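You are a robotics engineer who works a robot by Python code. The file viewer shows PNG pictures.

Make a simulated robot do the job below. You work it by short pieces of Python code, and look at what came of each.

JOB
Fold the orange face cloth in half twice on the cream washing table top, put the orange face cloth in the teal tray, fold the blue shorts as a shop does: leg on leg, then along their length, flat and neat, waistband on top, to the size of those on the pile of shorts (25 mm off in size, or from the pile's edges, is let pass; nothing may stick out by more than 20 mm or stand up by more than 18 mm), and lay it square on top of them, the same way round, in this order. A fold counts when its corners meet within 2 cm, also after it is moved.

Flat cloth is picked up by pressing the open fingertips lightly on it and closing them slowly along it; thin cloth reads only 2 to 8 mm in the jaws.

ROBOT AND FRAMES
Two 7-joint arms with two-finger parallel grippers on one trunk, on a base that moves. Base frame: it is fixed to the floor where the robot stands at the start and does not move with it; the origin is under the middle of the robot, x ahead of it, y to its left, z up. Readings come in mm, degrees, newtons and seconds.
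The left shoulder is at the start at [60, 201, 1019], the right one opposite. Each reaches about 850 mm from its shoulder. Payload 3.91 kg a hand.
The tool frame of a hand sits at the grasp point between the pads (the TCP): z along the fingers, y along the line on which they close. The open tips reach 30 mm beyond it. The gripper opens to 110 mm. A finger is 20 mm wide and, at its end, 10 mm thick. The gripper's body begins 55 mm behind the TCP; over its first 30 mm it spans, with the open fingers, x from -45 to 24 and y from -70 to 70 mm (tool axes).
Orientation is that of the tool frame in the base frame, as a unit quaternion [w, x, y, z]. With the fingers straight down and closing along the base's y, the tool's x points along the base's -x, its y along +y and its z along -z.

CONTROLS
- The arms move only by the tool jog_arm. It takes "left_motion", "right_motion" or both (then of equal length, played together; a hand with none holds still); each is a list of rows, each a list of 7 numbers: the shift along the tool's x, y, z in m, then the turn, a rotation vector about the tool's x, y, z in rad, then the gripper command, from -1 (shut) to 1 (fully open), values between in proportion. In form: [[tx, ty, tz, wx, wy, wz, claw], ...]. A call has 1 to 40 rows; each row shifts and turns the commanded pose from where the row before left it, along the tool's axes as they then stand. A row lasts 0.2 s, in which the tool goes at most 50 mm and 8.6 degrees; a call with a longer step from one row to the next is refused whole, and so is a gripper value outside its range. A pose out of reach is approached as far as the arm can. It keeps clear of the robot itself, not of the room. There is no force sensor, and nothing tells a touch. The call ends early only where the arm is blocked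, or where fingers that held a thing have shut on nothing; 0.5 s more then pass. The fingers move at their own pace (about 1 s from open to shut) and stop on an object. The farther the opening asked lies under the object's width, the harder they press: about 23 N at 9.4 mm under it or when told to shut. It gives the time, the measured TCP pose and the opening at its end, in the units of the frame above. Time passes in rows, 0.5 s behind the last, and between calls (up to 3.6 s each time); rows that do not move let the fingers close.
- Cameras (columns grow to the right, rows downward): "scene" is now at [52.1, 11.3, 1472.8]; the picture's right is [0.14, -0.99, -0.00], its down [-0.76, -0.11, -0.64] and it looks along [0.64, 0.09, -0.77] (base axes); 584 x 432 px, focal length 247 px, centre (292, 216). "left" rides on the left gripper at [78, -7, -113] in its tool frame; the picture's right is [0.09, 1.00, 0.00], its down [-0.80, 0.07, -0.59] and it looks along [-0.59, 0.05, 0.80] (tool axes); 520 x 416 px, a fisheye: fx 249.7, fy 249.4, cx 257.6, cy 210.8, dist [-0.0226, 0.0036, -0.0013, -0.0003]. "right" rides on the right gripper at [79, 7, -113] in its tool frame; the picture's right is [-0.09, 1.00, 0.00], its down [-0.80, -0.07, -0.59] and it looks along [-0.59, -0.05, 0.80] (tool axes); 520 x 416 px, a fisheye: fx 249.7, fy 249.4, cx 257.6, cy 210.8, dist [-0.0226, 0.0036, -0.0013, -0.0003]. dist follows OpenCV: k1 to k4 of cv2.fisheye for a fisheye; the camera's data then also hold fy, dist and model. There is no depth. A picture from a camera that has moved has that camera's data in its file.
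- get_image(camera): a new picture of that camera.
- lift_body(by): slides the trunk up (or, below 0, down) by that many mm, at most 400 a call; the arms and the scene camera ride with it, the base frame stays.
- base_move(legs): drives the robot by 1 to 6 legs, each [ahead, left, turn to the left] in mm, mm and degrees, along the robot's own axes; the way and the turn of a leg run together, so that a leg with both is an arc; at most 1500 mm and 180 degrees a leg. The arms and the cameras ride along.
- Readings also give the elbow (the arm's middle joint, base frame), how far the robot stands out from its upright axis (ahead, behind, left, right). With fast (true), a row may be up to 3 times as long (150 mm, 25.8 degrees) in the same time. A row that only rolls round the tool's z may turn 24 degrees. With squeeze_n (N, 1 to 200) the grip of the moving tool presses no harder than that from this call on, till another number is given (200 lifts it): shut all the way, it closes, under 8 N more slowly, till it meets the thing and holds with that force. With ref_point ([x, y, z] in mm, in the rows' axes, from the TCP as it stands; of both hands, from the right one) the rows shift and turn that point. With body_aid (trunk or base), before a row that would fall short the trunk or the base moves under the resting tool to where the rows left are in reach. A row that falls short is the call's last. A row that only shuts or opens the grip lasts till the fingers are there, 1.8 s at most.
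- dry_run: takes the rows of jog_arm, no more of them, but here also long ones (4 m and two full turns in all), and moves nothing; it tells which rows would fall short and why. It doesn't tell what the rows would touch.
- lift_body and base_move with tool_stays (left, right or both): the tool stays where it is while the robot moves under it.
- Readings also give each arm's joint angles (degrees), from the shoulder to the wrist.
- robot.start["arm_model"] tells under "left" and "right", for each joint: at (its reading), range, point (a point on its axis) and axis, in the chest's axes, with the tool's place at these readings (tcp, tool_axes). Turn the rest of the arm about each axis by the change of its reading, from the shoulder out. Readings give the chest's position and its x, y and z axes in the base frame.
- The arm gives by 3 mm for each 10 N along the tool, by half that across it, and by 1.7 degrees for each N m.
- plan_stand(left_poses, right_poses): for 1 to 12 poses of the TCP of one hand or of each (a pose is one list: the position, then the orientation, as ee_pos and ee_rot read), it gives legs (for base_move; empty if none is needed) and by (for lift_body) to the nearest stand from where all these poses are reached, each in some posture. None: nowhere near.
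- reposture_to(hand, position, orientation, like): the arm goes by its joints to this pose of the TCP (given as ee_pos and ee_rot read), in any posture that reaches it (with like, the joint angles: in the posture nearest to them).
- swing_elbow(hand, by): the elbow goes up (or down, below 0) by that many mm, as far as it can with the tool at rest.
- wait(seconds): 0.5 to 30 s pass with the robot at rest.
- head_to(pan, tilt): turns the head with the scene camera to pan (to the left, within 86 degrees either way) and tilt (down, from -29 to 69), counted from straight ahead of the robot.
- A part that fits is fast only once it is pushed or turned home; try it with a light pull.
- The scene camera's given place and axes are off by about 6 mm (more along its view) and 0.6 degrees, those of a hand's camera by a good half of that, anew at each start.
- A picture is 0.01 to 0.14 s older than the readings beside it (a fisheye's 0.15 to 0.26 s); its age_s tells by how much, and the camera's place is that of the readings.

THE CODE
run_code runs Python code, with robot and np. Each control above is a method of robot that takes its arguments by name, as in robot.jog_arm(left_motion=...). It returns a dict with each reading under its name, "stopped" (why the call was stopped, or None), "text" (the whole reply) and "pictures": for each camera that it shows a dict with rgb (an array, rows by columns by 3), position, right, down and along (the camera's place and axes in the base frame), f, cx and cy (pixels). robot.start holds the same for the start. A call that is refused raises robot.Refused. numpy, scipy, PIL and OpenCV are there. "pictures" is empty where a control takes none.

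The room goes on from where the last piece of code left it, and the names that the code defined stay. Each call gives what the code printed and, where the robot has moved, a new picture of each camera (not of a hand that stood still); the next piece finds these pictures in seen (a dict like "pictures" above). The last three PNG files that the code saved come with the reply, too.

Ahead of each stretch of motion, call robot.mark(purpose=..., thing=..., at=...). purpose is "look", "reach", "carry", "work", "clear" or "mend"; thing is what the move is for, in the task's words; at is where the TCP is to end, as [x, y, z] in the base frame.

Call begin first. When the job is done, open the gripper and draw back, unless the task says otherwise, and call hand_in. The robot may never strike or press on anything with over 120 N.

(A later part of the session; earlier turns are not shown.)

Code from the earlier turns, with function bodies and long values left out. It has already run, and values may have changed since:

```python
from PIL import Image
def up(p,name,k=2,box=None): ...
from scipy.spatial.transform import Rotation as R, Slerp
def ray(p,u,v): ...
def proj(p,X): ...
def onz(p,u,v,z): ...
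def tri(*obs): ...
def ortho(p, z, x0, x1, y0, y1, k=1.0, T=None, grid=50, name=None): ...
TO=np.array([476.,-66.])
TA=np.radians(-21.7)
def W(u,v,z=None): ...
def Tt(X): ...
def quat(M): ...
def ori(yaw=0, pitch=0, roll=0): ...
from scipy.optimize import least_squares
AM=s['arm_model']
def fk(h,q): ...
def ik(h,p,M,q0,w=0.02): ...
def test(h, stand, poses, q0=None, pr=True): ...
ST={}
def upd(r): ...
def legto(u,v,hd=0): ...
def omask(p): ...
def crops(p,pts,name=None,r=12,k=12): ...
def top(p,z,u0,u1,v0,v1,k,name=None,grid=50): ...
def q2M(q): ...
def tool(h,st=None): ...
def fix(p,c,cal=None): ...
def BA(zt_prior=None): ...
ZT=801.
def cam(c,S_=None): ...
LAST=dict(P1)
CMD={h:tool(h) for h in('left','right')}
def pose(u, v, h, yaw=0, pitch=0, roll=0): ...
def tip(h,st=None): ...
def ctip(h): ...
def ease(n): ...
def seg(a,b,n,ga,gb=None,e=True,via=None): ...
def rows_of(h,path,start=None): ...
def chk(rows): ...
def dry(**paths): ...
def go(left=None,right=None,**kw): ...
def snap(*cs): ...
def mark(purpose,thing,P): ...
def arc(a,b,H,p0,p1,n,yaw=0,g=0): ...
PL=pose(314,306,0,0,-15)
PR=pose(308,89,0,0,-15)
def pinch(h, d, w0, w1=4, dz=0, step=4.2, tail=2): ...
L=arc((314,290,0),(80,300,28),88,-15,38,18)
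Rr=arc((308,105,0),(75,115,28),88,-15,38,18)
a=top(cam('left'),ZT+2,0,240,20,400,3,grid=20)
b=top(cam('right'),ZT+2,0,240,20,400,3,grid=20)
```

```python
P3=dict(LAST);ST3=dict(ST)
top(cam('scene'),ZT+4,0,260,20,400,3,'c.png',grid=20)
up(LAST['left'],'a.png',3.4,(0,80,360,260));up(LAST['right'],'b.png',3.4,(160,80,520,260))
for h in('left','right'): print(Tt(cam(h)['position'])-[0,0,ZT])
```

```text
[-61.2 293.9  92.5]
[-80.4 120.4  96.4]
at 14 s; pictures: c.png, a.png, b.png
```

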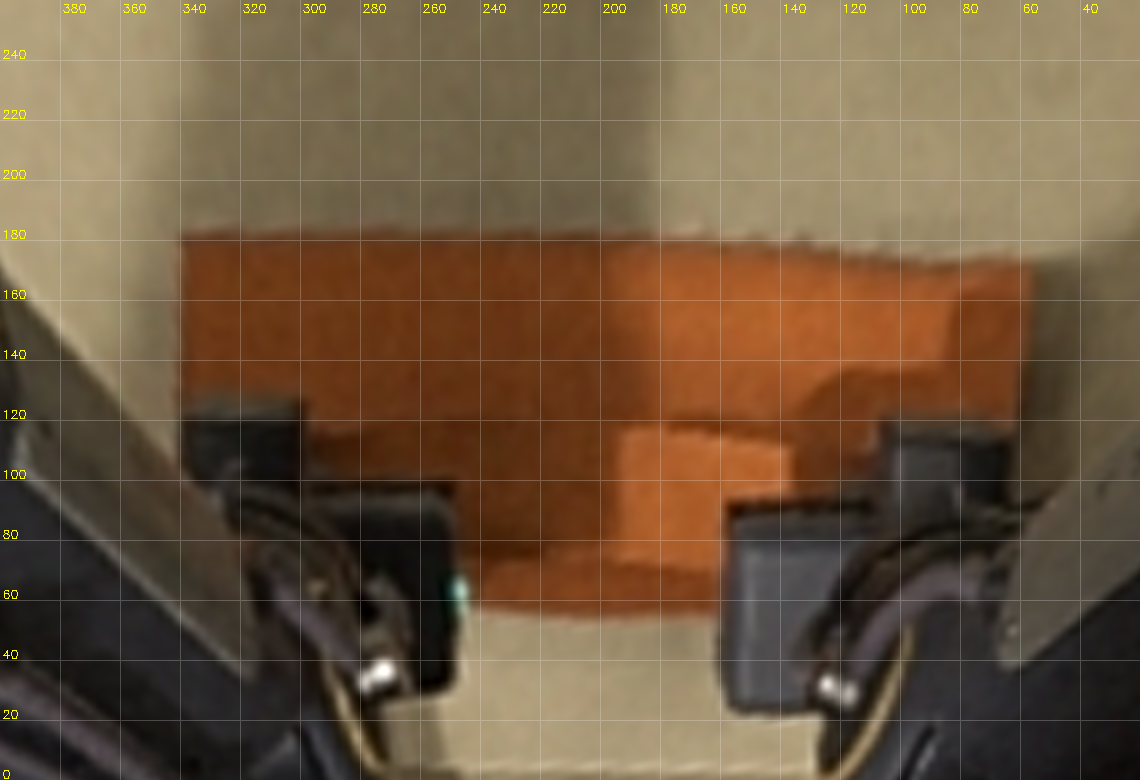

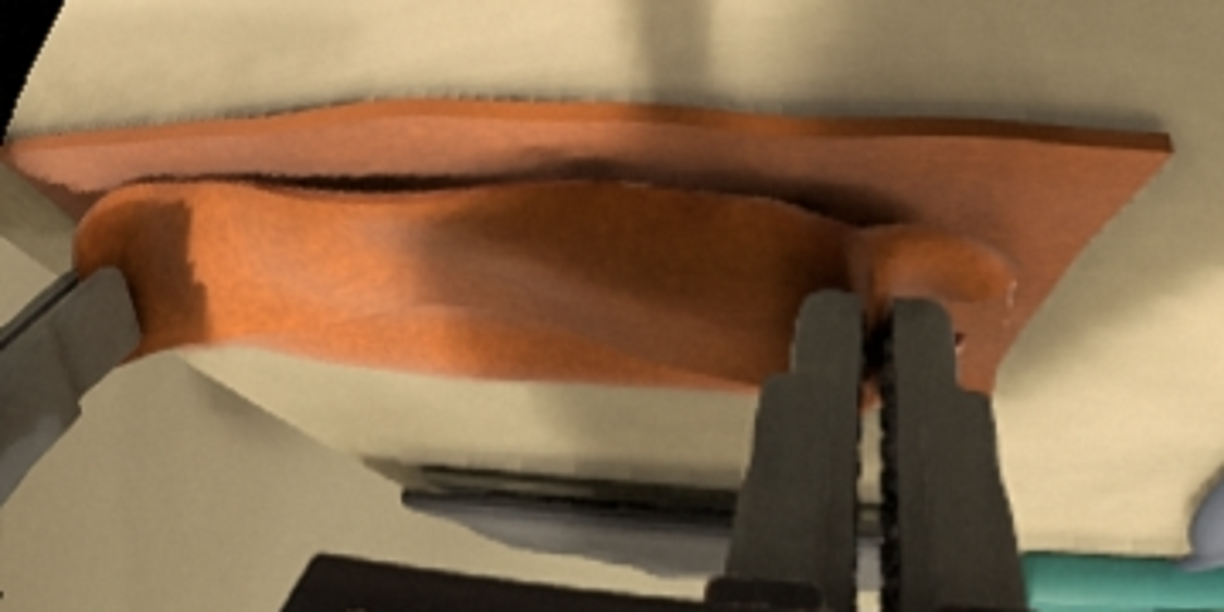

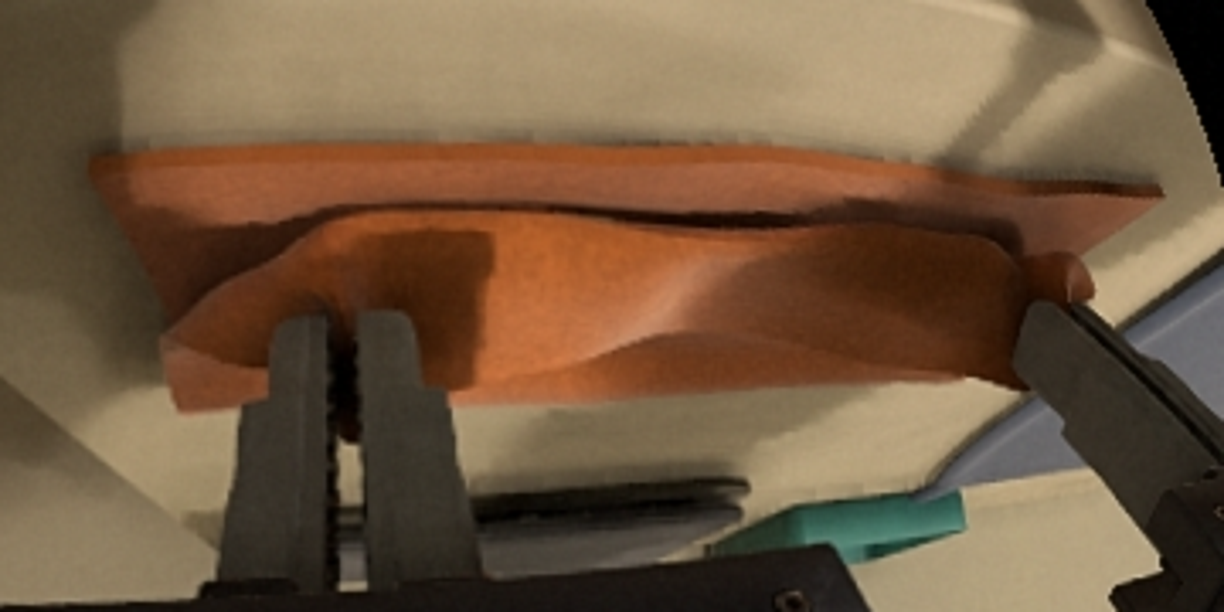

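```python
def ik2(h,p,M,q0,w=1.0,wl=40):
    rg=np.array(AM[h]['range']);mid=rg.mean(1);half=(rg[:,1]-rg[:,0])/2
    q0=np.clip(np.array(q0,float),rg[:,0]+1.1,rg[:,1]-1.1)
    def f(q):
        pp,MM,_=fk(h,q)
        return np.r_[(pp-p)*10,R.from_matrix(MM@M.T).as_rotvec()*3000,w*.3*(q-q0),wl*((q-mid)/half)**8]
    r=least_squares(f,q0,bounds=(rg[:,0]+1,rg[:,1]-1),max_nfev=40)
    return r.x,np.linalg.norm(r.fun[:6])/10
def sim(h,path,stands,q=None,every=2):
    q=np.array(ST[h+'_joint angles'] if q is None else q,float);Rz=R.from_euler('z',-TA).as_matrix()
    for i,(P,st) in enumerate(zip(path,stands)):
        hd=st[3] if len(st)>3 else 0; Rh=R.from_euler('z',-np.radians(hd)).as_matrix()
        q,e=ik2(h,Rh@(Tt(P[0])-np.array(st[:3])),Rh@Rz@P[1],q)
        if i%every==0 or i==len(path)-1 or e>2: print(h,i,'e %.1f'%e,q.round(),'el',fk(h,q)[2][3].round())
    return q
for h,v in(('right',115),('left',300)):
  for back in(-480,):
    a=CMD[h];b=pose(205,v,105,0,55)
    path=[(*a,0)]*5+seg(a,b,5,0)+[(*pose(187-114*np.sin(t),v,8+100*np.cos(t),0,55+33*t/1.57),0) for t in np.linspace(0,1.57,8)]
    st=[(-280+(back+280)*min(1,(i+1)/5),212,1019) for i in range(len(path))]
    sim(h,path,st)
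```

```text
right 0 e 0.1 [ -26.   35.    2.  141. -125.   41.  144.] el [ 234. -217.  289.]
right 2 e 0.0 [ -15.   38.    5.  127. -120.   35.  127.] el [ 260. -240.  269.]
right 4 e 0.0 [ -14.   43.    2.  111. -109.   28.  111.] el [ 283. -235.  251.]
right 6 e 0.0 [ -13.   44.    3.  105. -113.   29.  111.] el [ 287. -236.  247.]
right 8 e 0.0 [ -11.   46.    4.   96. -118.   29.  112.] el [ 297. -236.  238.]
right 10 e 0.0 [ -10.   45.    6.   97. -122.   31.  114.] el [ 293. -243.  240.]
right 12 e 0.1 [   1.   47.   21.  112. -146.   53.  130.] el [ 304. -287.  216.]
right 14 e 0.2 [  -3.   54.   12.  121. -161.   72.  148.] el [ 330. -255.  195.]
right 16 e 0.5 [ -19.   68.   -9.  121. -163.   89.  171.] el [ 354. -147.  156.]
right 17 e 6.9 [ -18.   76.   -9.  117. -163.   98.  171.] el [ 370. -137.  113.]
left 0 e 0.1 [ -31.   36.   -3.  139. -124.   38.  145.] el [229. 197. 292.]
left 2 e 0.0 [ -20.   39.    1.  125. -119.   33.  128.] el [259. 222. 272.]
left 4 e 0.0 [ -18.   44.   -2.  110. -107.   26.  112.] el [283. 216. 253.]
left 6 e 0.0 [ -17.   45.   -1.  104. -111.   27.  112.] el [286. 218. 250.]
left 8 e 0.0 [ -15.   47.    0.   96. -117.   27.  114.] el [296. 220. 241.]
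left 10 e 0.0 [ -14.   45.    2.   97. -121.   30.  116.] el [292. 228. 243.]
left 12 e 0.1 [  -2.   47.   18.  112. -145.   52.  132.] el [305. 272. 221.]
left 14 e 0.2 [  -5.   54.   12.  121. -159.   72.  148.] el [331. 246. 195.]
left 16 e 0.4 [ -18.   68.   -6.  120. -163.   90.  167.] el [357. 156. 152.]
left 17 e 2.7 [ -18.   76.   -8.  116. -163.   98.  171.] el [370. 133. 112.]
at 14 s; pictures: none, as the robot has not moved
```

```python
def scan(h,P,st,q=None,j3s=None,pr=True):
    Rz=R.from_euler('z',-TA).as_matrix();hd=st[3] if len(st)>3 else 0;Rh=R.from_euler('z',-np.radians(hd)).as_matrix()
    p=Rh@(Tt(P[0])-np.array(st[:3]));M=Rh@Rz@P[1];rg=np.array(AM[h]['range'])
    q=np.array(ST[h+'_joint angles'] if q is None else q,float);res=[]
    for j3 in (j3s if j3s is not None else range(-15,91,15)):
        def f(x):
            pp,MM,_=fk(h,x);return np.r_[pp-p,R.from_matrix(MM@M.T).as_rotvec()*300,x[2]-j3]
        r=least_squares(f,np.clip(q,rg[:,0]+1.1,rg[:,1]-1.1),bounds=(rg[:,0]+1,rg[:,1]-1),max_nfev=60);q=r.x
        res.append((np.linalg.norm(r.fun),q))
        if pr: print('  e %.1f'%res[-1][0],q.round(),'el',fk(h,q)[2][3].round())
    return res
for back in(-400,-450):
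    print(back);scan('right',pose(72,115,9,0,85),(back,212,1019))
```

```text
-400
  e 11.7 [ -16.   78.   -4.  130. -163.  111.  171.] el [ 377. -142.   97.]
  e 2.2 [ -14.   78.   -2.  130. -163.  112.  170.] el [ 379. -148.   95.]
  e 15.5 [ -13.   78.    1.  130. -163.  113.  167.] el [ 381. -158.   91.]
  e 28.9 [ -11.   78.    4.  130. -163.  113.  164.] el [ 383. -168.   88.]
  e 42.3 [  -9.   78.    7.  130. -163.  114.  161.] el [ 385. -177.   85.]
  e 55.7 [  -7.   78.   10.  130. -163.  114.  158.] el [ 386. -187.   83.]
  e 69.2 [  -5.   77.   13.  130. -163.  114.  155.] el [ 387. -197.   81.]
  e 82.6 [  -4.   77.   16.  130. -163.  114.  152.] el [ 387. -207.   78.]
-450
  e 8.5 [ -17.   74.   -7.  123. -163.  100.  171.] el [ 369. -141.  120.]
  e 6.8 [ -17.   74.   -6.  123. -163.  101.  170.] el [ 370. -145.  118.]
  e 19.8 [ -14.   74.   -2.  123. -163.  101.  167.] el [ 374. -158.  115.]
  e 32.8 [ -12.   74.    2.  123. -163.  102.  163.] el [ 376. -171.  111.]
  e 45.8 [ -10.   74.    5.  123. -163.  103.  160.] el [ 378. -183.  108.]
  e 58.9 [  -7.   74.    9.  123. -163.  103.  156.] el [ 380. -195.  105.]
  e 72.0 [  -5.   73.   12.  123. -163.  103.  153.] el [ 381. -208.  101.]
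  e 85.1 [  -3.   73.   16.  123. -163.  103.  149.] el [ 382. -220.   97.]
at 14 s; pictures: none, as the robot has not moved
```

```python
def resync(*hs):
    for h in hs or('left','right'): CMD[h]=tool(h)
mark('work','orange face cloth',CMD['right'])
r=upd(robot.base_move(legs=[[-190,0,0]],tool_stays='both'));print(r['text']);resync()
print(tip('left'),tip('right'),Tt(ST['robot x, y, heading'][:2]))
def relay(h,v,uf,pe):
    a=CMD[h];b=pose(uf+16,v-6,100,0,50)
    p=seg(a,b,7,0,via=pose(uf-80,v-2,92,0,45)[0])
    for t in ease(10):
        th=t*np.pi/2
        p.append((*pose(uf+16*(1-t)-114*np.sin(th),v-6+6*t,9+91*np.cos(th),0,50+(pe-50)*t),0))
    return p
for pe in(75,80,85):
    dry(left=relay('left',302,190,pe),right=relay('right',114,184,pe))
```

```text
t: 19.1
left_ee_pos: [642.8, 189.0, 859.0]
left_ee_rot: [0.319, 0.177, 0.929, -0.059]
left_gripper_width: 3.8
left_joint angles: [-42.9, 48.2, -31.9, 112.6, -122.3, 9.6, 140.1]
left_elbow: [389.0, 323.0, 1289.0]
right_ee_pos: [569.5, 19.4, 858.8]
right_ee_rot: [0.318, 0.178, 0.929, -0.064]
right_gripper_width: 4.2
right_joint angles: [-35.9, 44.5, -24.4, 114.6, -119.3, 14.6, 132.4]
right_elbow: [297.0, 68.0, 1293.0]
trunk travel left (down, up): [-462.0, 128.0]
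robot x, y, heading: [118.8, 305.4, -21.6]
stands out: [560.0, 290.0, 300.0, 300.0]
chest position: [120.3, 302.8, 1018.6]
chest axes: [[0.9305, -0.3662, -0.002], [0.3662, 0.9306, 0.0001], [0.0018, -0.0008, 1.0]]
head pan, tilt: [8.0, 49.9]
[ 79.1 298.7  28.5] [ 73.7 113.8  28.3] [-469.2  213. ]
every row is in reach
every row is in reach
every row is in reach
at 19 s; pictures: scene
```

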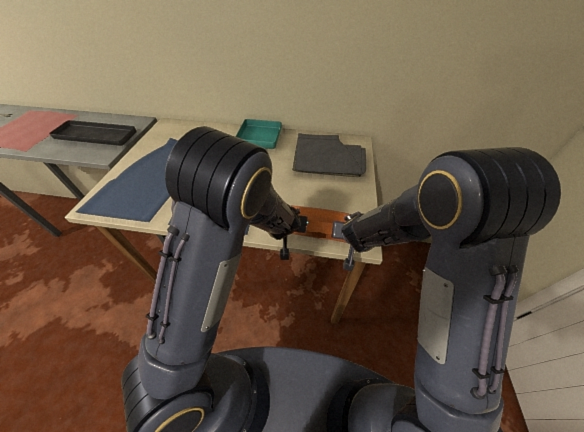

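```python
def relay(h,v,uf,pe,ue):
    a=CMD[h];b=pose(uf+10,v-6,102,0,52)
    p=seg(a,b,7,0,via=pose(uf-80,v-2,92,0,45)[0])
    for t in ease(11):
        th=t*np.pi/2
        p.append((*pose(uf+10*(1-t)-(uf-ue)*np.sin(th),v-6+6*t,12+90*np.cos(th),0,52+(pe-52)*t),0))
    return p
L=relay('left',302,190,88,82);Rr=relay('right',114,184,88,78)
r=dry(left=L,right=Rr)
if 'every row' in r['text']:
    mark('work','orange face cloth',Rr[-1]);go(left=L,right=Rr);snap()
    top(cam('scene'),ZT+4,0,260,20,400,3,'c.png',grid=20)
    up(LAST['left'],'a.png',3.4,(0,80,360,260));up(LAST['right'],'b.png',3.4,(160,80,520,260))
```

```text
every row is in reach
left t 23.2 tip [ 81.6 302.3  11.8] cmd [ 82. 302.  12.] rot err 0.2 w 3.8 q [ -18.   75.   -9.  118. -164.   98.  172.] chest z 1018.3
right t 23.2 tip [ 77.9 114.8  12.7] cmd [ 78. 114.  12.] rot err 0.6 w 4.2 q [ -18.   75.   -9.  119. -164.  100.  173.] chest z 1018.3
at 24 s; pictures: scene, right, left, c.png, a.png, b.png
```

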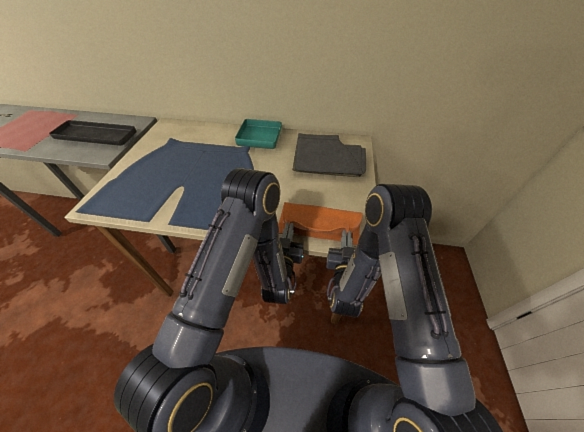

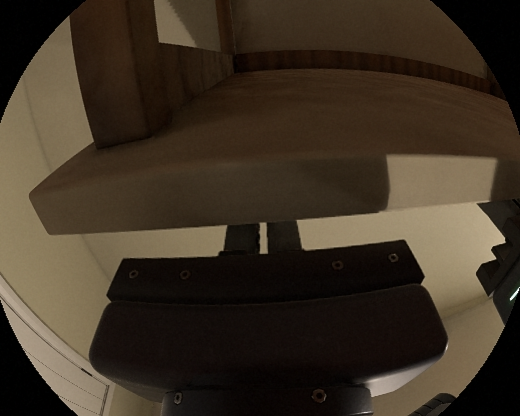

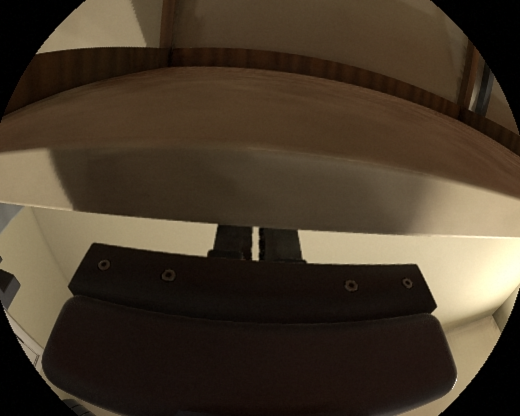

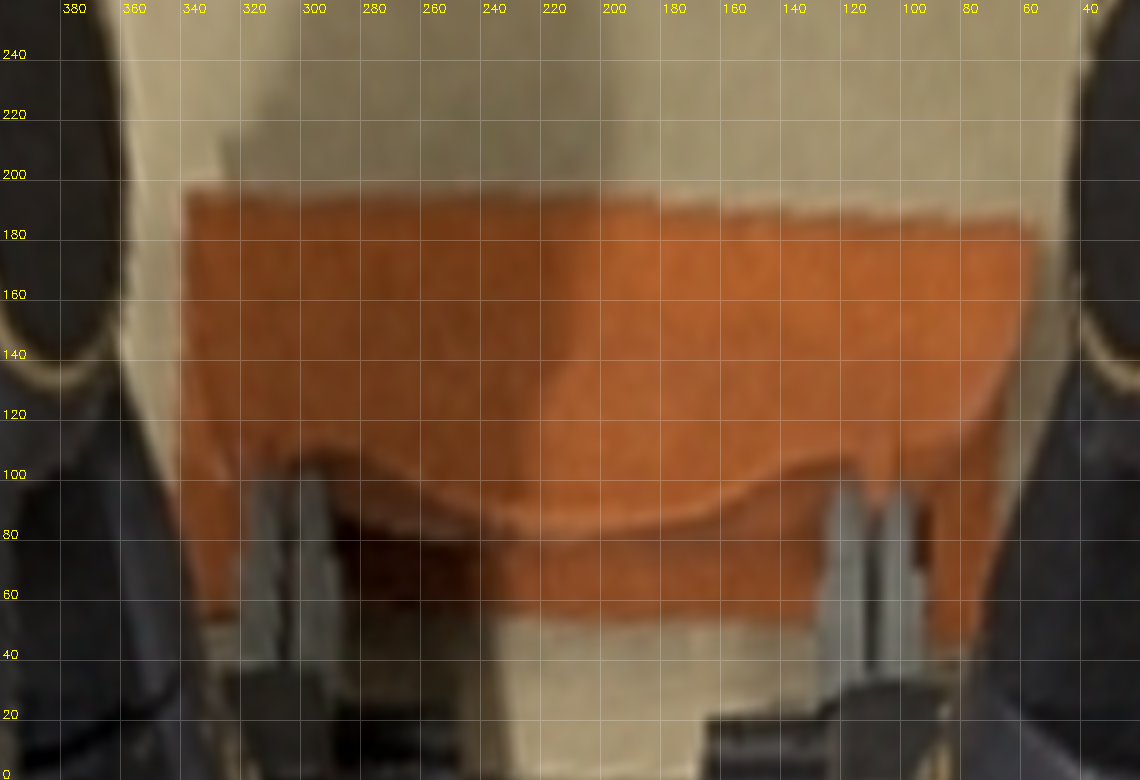

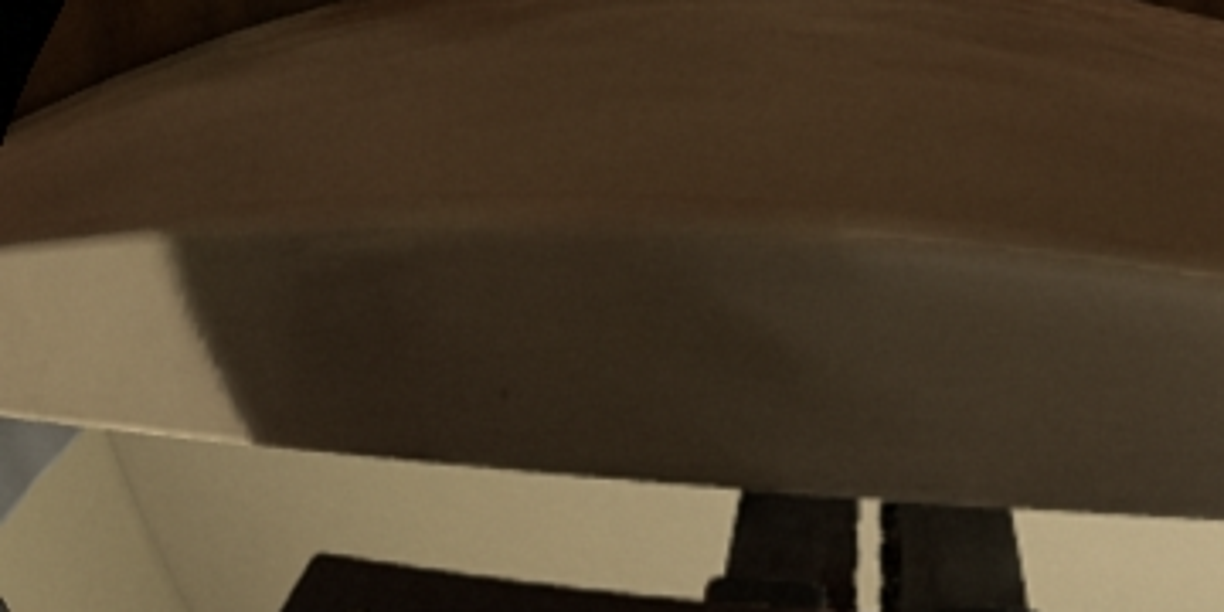

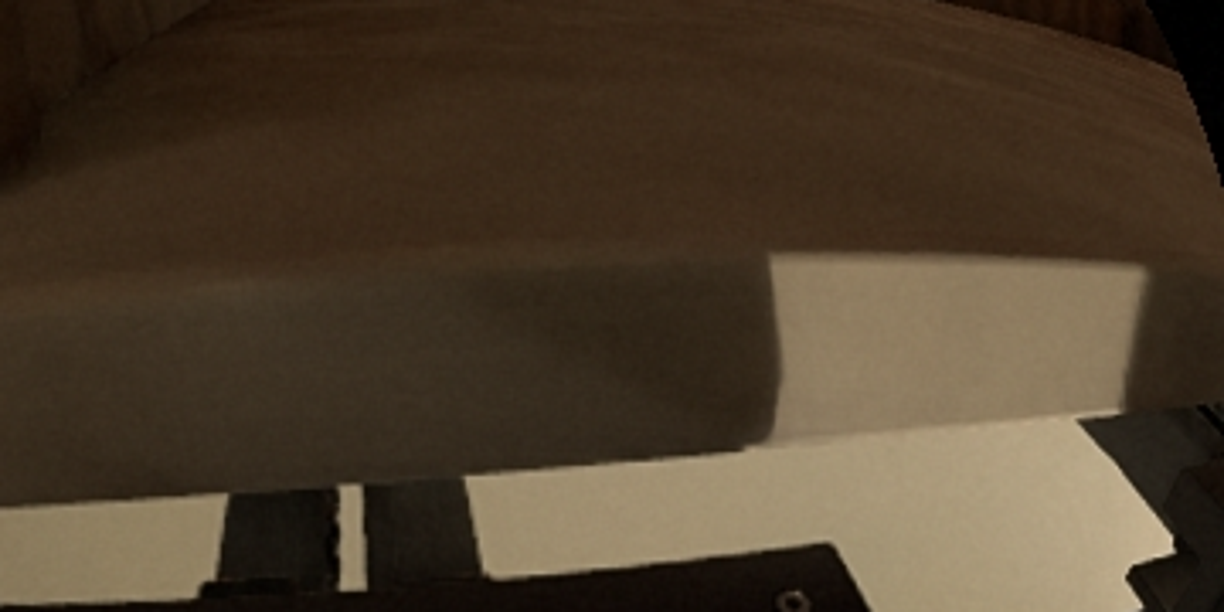

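```python
A={'left':pose(69,303,7,0,86),'right':pose(67,113,7,0,86)}
mark('work','orange face cloth',A['right'])
go(left=seg(CMD['left'],A['left'],3,0),right=seg(CMD['right'],A['right'],3,0))
B={'left':pose(66,312,7,0,86),'right':pose(64,104,7,0,86)}
C={'left':pose(20,320,25,0,78),'right':pose(18,96,25,0,78)}
mark('clear','orange face cloth',C['right'])
pa={h:seg(A[h],A[h],2,4,14,e=False)+seg(A[h],B[h],4,14,44,e=False)+seg(B[h],C[h],4,44) for h in A}
go(**pa);snap()
top(cam('scene'),ZT+4,0,260,20,400,3,'c.png',grid=20)
```

```text
left t 24.9 tip [ 68.8 303.2   6.7] cmd [ 69. 303.   7.] rot err 0.2 w 3.8 q [ -18.   75.   -8.  120. -163.   99.  172.] chest z 1018.2
right t 24.9 tip [ 67.8 113.    7.1] cmd [ 67. 113.   7.] rot err 0.5 w 4.2 q [ -18.   75.   -9.  121. -163.  100.  173.] chest z 1018.2
left t 37.1 tip [ 19.6 319.7  24.3] cmd [ 20. 320.  25.] rot err 0.2 w 43.5 q [ -19.   67.   -6.  134. -161.   96.  171.] chest z 1018.1
right t 37.1 tip [17.9 96.3 24.5] cmd [18. 96. 25.] rot err 0.1 w 43.5 q [ -18.   67.   -7.  135. -162.   97.  172.] chest z 1018.1
at 37 s; pictures: scene, right, left, c.png
```

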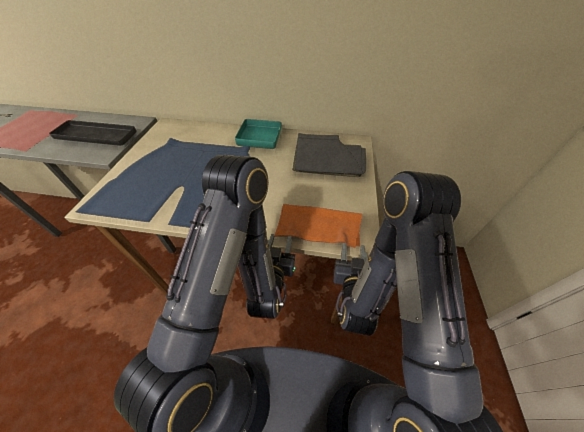

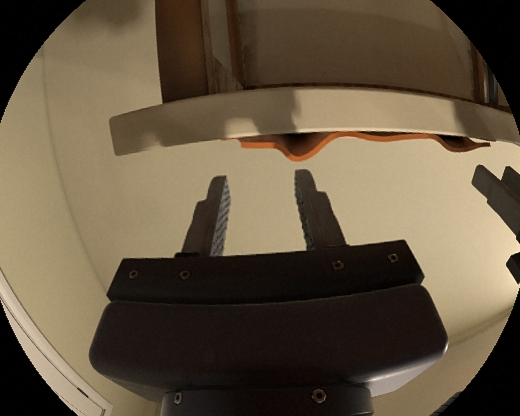

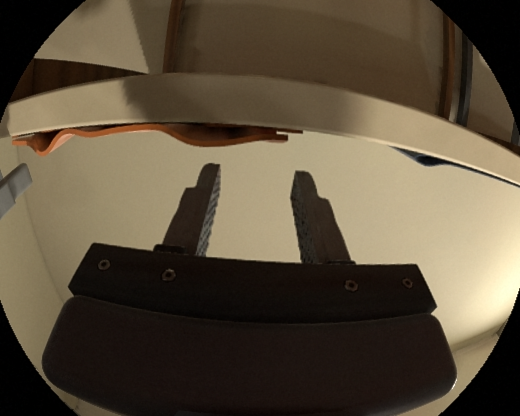

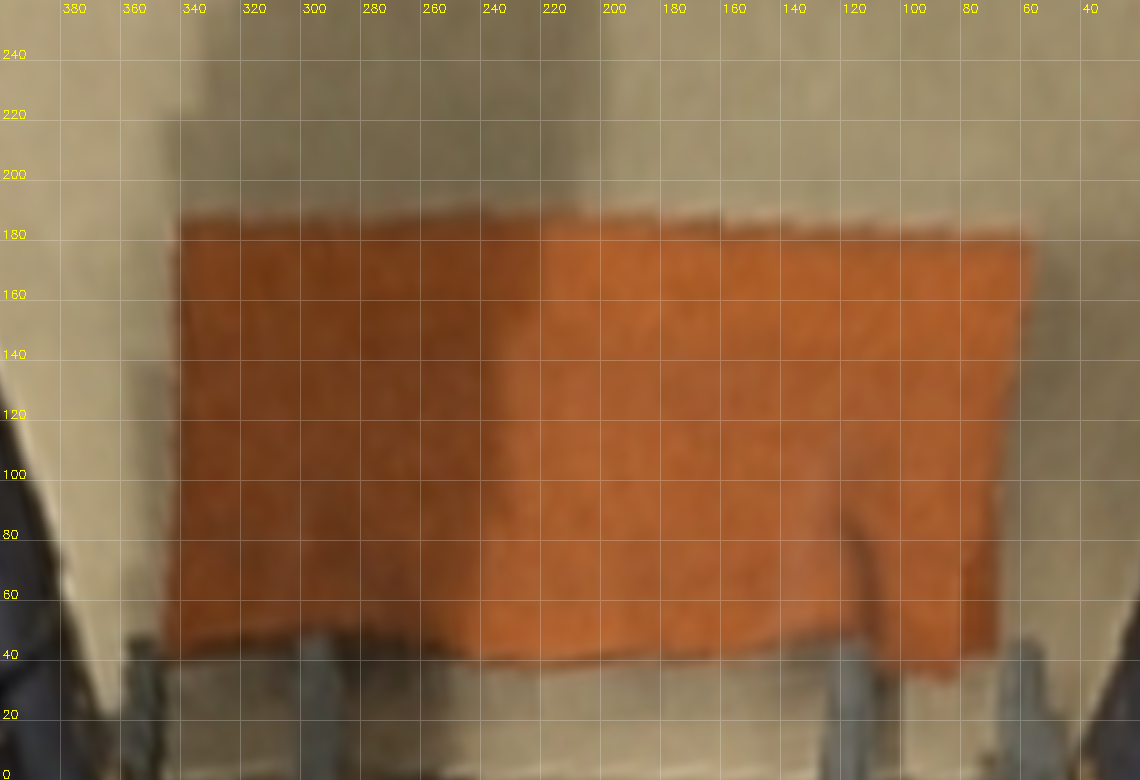

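```python
PL=pose(-32,300,90,-4,25);PR=pose(66,115,90,-4,-10)
L=seg(CMD['left'],PL,15,44,50);Rr=seg(CMD['right'],PR,15,44,50)
r=dry(left=L,right=Rr)
if 'every row' in r['text']:
    mark('reach','orange face cloth',pose(166,115,90,-4,-10));go(left=L,right=Rr)
    r=upd(robot.base_move(legs=[[100,0,0]]));resync();print(tip('left'),tip('right'),Tt(ST['robot x, y, heading'][:2]),ST['robot x, y, heading'])
    snap()
    top(cam('left'),ZT+4,0,260,20,400,3,'a.png',grid=20);top(cam('right'),ZT+4,0,260,20,400,3,'b.png',grid=20)
```

```text
every row is in reach
left t 40.5 tip [-32.1 300.5  89.9] cmd [-32. 300.  90.] rot err 0.2 w 49.5 q [-22.  24.   4. 123. -62.  32.  71.] chest z 1018.2
right t 40.5 tip [ 65.6 115.4  89.1] cmd [ 66. 115.  90.] rot err 0.3 w 49.5 q [ -4.  51.  18.  70. -29.  80.  34.] chest z 1018.2
[ 69.1 300.8  89.4] [167.1 115.7  88.5] [-368.4  212.8] [212.4, 267.9, -21.9]
at 42 s; pictures: scene, right, left, a.png, b.png
```

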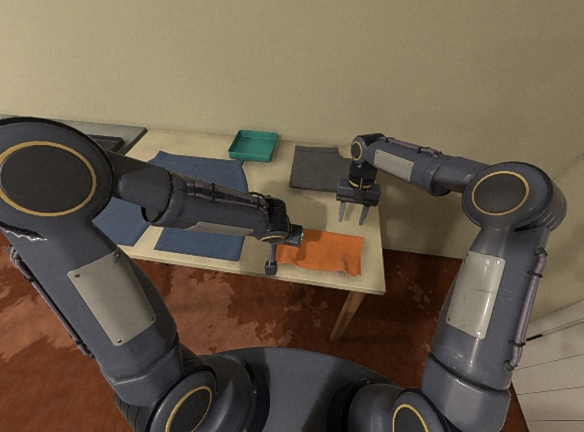

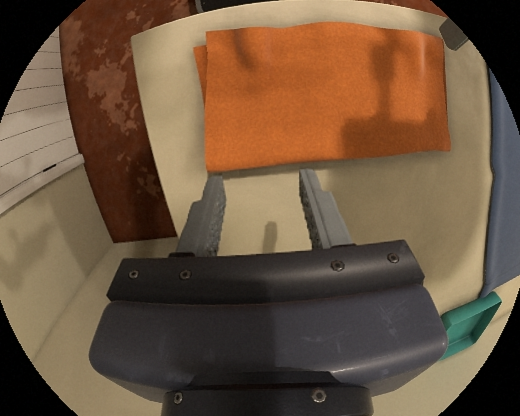

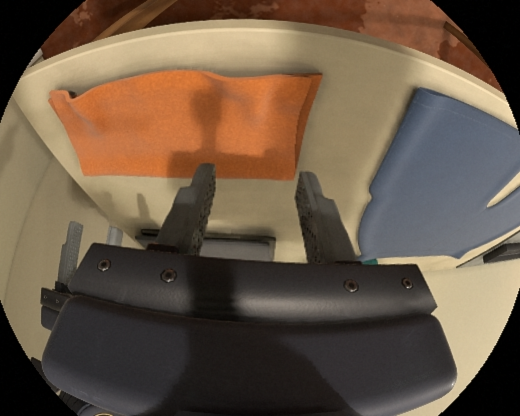

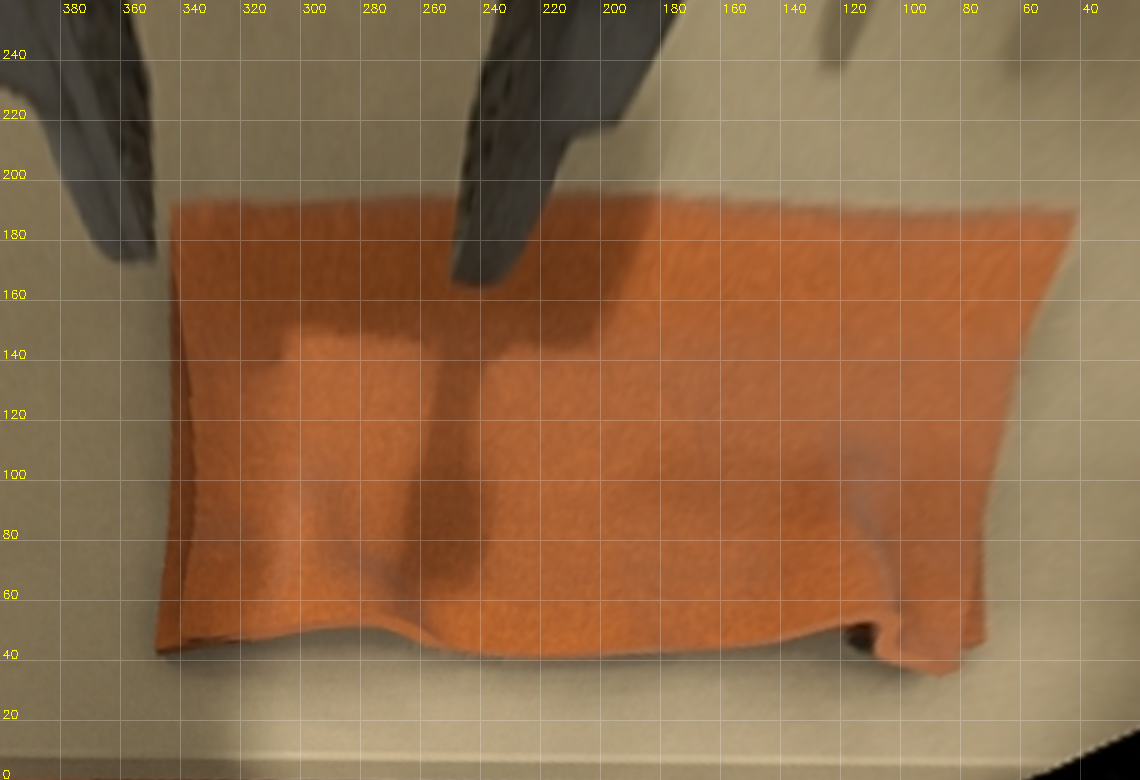

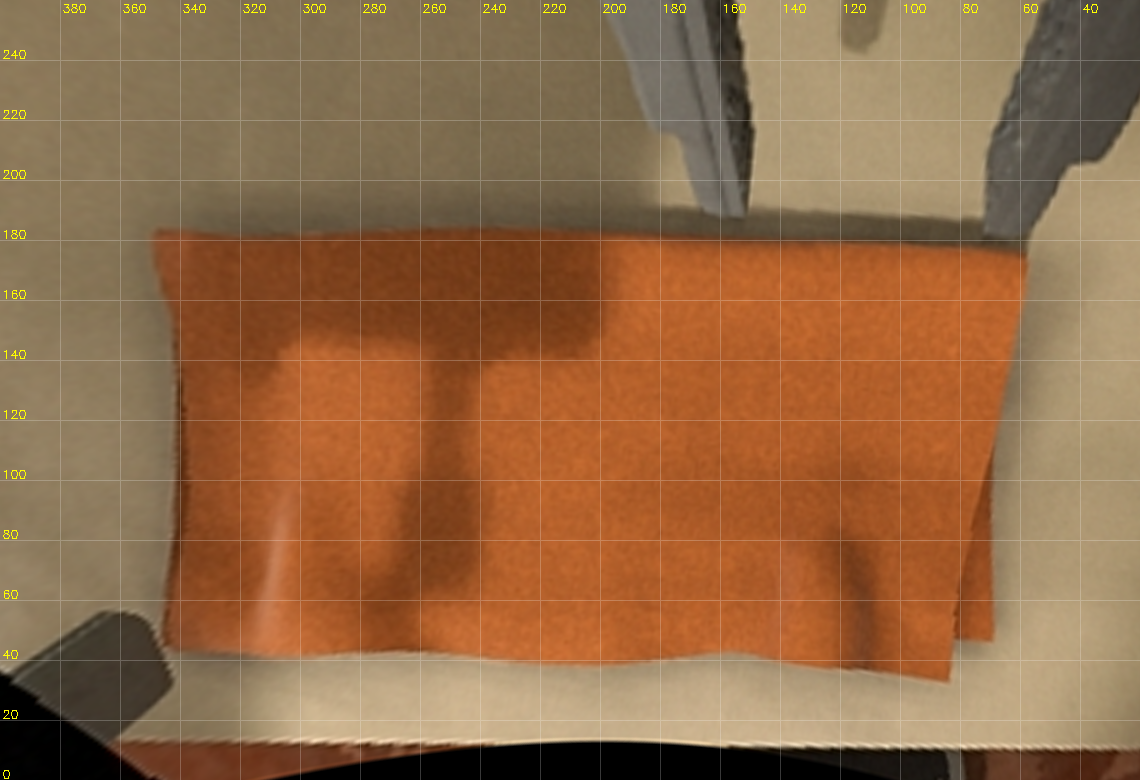

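```python
A=pose(125,125,2.6,-4,-10);B=pose(136,124,2.6,-4,-10)
mark('mend','orange face cloth',B)
A0=pose(125,125,12,-4,-10)
go(right=seg(CMD['right'],A0,4,50)+seg(A0,A,2,50)+seg(A,B,4,50))
snap()
top(cam('left'),ZT+4,0,260,20,400,3,'a.png',grid=20);top(cam('right'),ZT+4,0,260,20,400,3,'b.png',grid=20)
```

```text
right t 44.2 tip [135.3 124.7   5.1] cmd [136.  124.    2.6] rot err 0.3 w 49.5 q [ -3.  55.  16.  81. -32.  65.  38.] chest z 1018.2
at 44 s; pictures: scene, right, a.png, b.png
```

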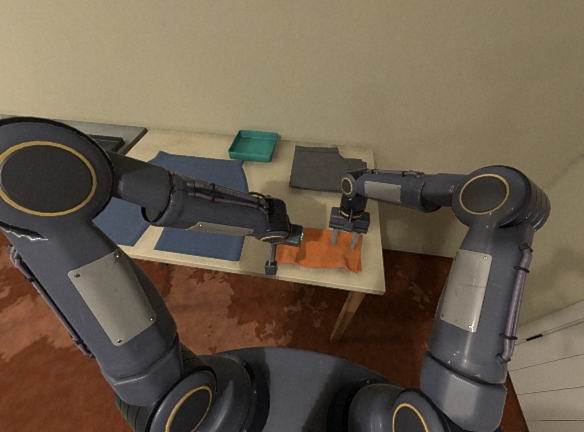

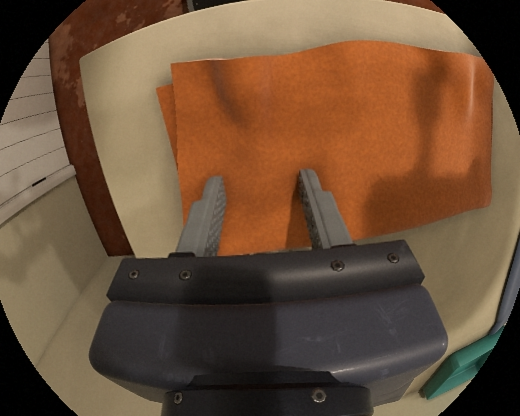

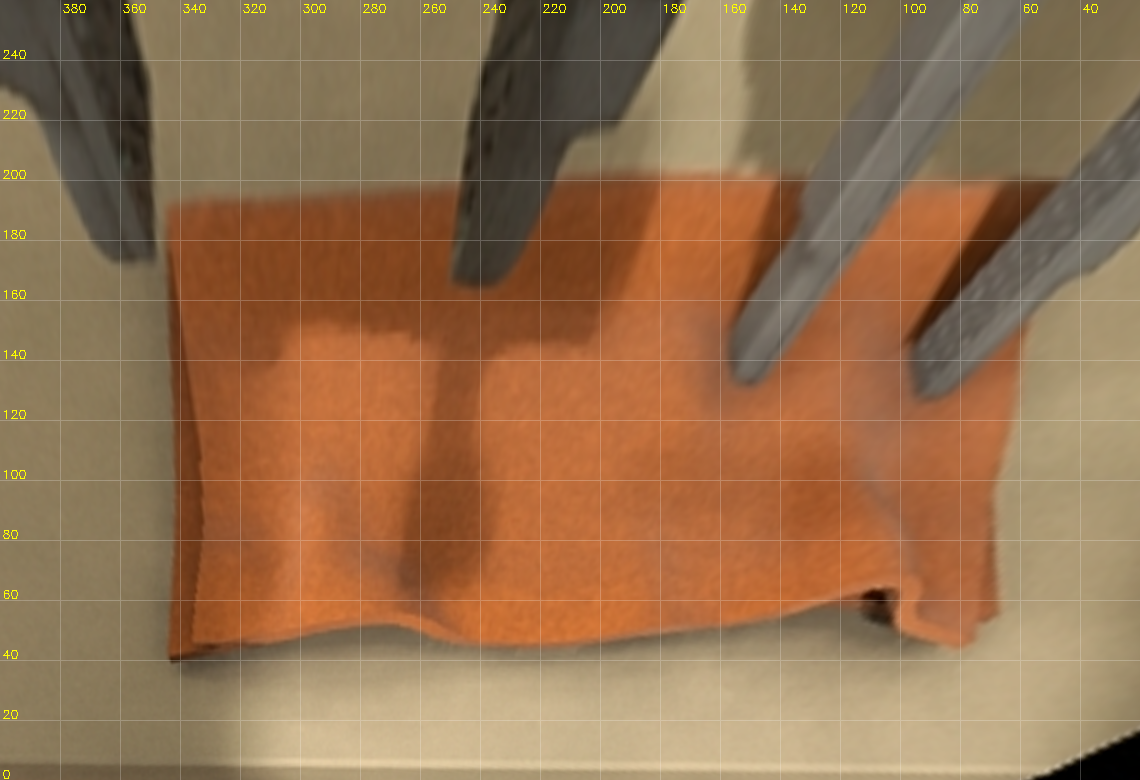

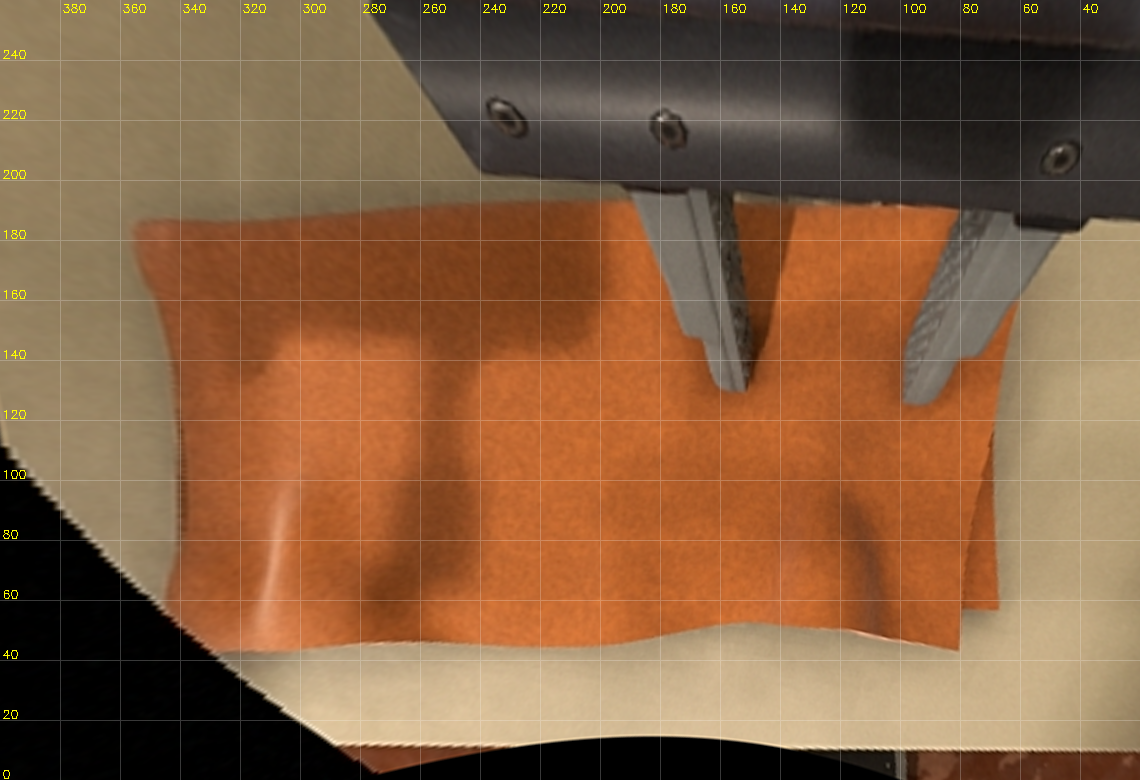

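```python
PR=pose(168,196.5,16,-2.5,-10);PL=pose(72,202,16,-2.5,25)
Rr=seg(CMD['right'],PR,7,50,via=pose(140,135,45,-2.5,-10)[0]);L=seg(CMD['left'],PL,7,50,via=pose(60,240,50,-2.5,25)[0])
r=dry(left=L,right=Rr)
if 'every row' in r['text']:
    mark('reach','orange face cloth',PR);go(left=L,right=Rr);snap()
    top(cam('left'),ZT+4,0,260,20,400,3,'a.png',grid=20);top(cam('right'),ZT+4,0,260,20,400,3,'b.png',grid=20)
```

```text
every row is in reach
left t 46.1 tip [ 71.6 201.4  16.1] cmd [ 72. 202.  16.] rot err 0.3 w 49.5 q [-36.  45.  -0. 115. -76.  30.  99.] chest z 1018.9
right t 46.1 tip [167.4 196.9  16.5] cmd [168.  196.5  16. ] rot err 0.1 w 49.5 q [-11.  63.  18.  66. -31.  73.  40.] chest z 1018.9
at 46 s; pictures: scene, right, left, a.png, b.png
```

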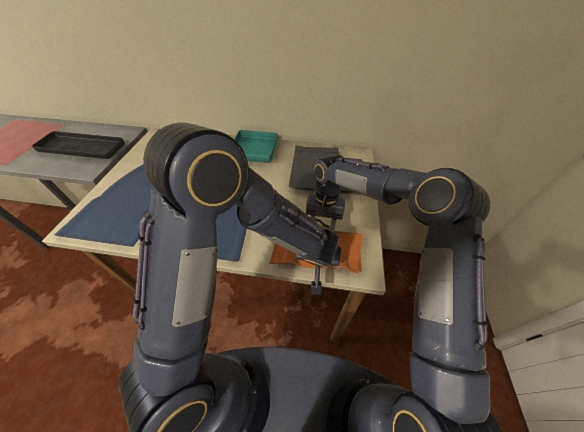

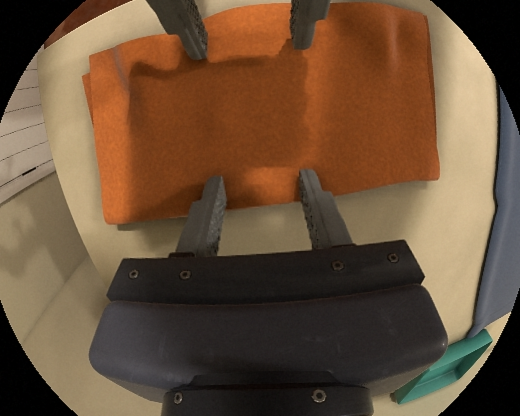

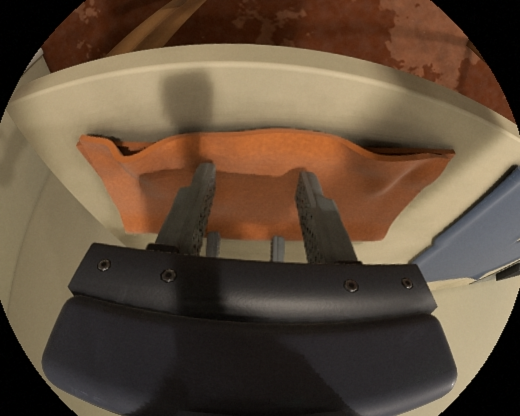

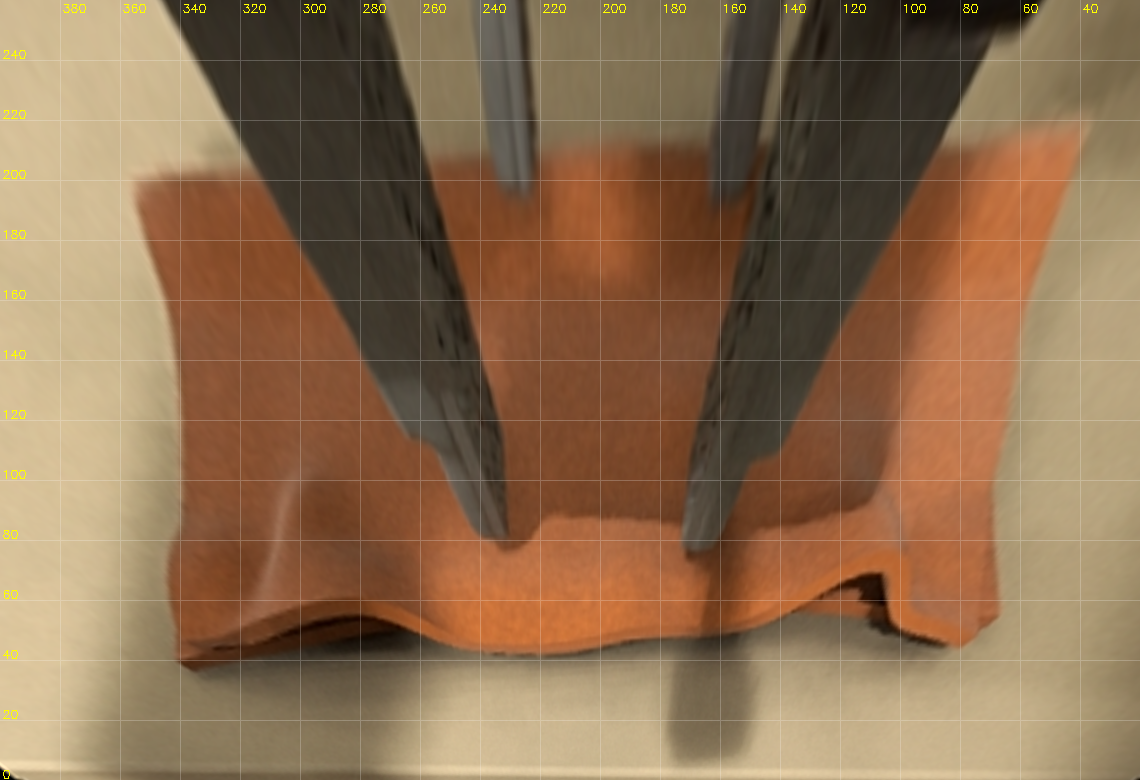

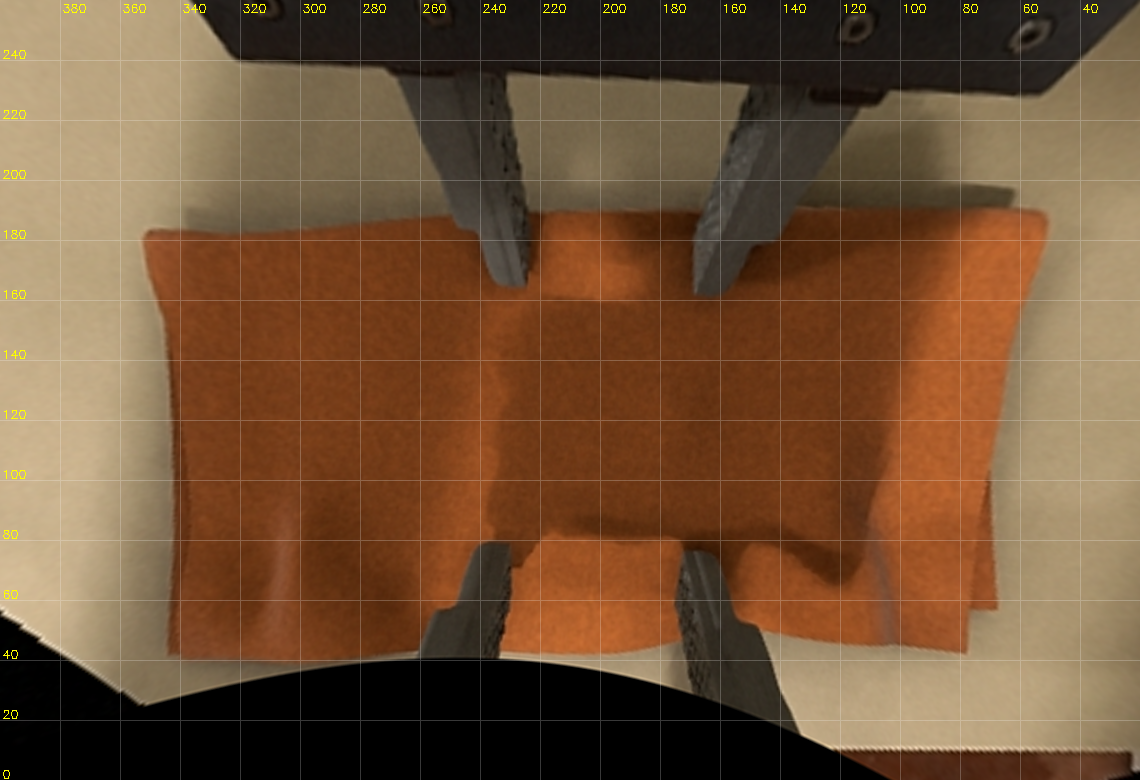

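```python
PR=pose(168,198.5,2.6,-2,-10);PL=pose(72,202.5,2.6,-2,25)
mark('work','orange face cloth',PR)
go(left=seg(CMD['left'],PL,4,50),right=seg(CMD['right'],PR,4,50))
go(left=pinch('left',(0,0),50,8),right=pinch('right',(0,0),50,8))
snap();up(LAST['left'],'a.png',3,(60,80,460,280));up(LAST['right'],'b.png',3,(60,0,460,260))
```

```text
left t 47.2 tip [ 71.8 202.2   5.1] cmd [ 72.  202.5   2.6] rot err 0.3 w 49.5 q [-37.  47.  -2. 115. -79.  28. 103.] chest z 1019.2
right t 47.2 tip [167.7 199.    4.8] cmd [168.  198.5   2.6] rot err 0.2 w 49.0 q [-10.  64.  17.  65. -32.  72.  40.] chest z 1019.2
left t 56.9 tip [ 72.9 202.1   5.2] cmd [ 72.  202.5   2.6] rot err 0.6 w 9.8 q [-37.  47.  -2. 115. -79.  28. 104.] chest z 1019.0
right t 56.9 tip [167.9 199.6   5.5] cmd [168.  198.5   2.6] rot err 0.5 w 10.0 q [-10.  65.  17.  65. -31.  72.  40.] chest z 1019.0
at 57 s; pictures: scene, right, left, a.png, b.png
```

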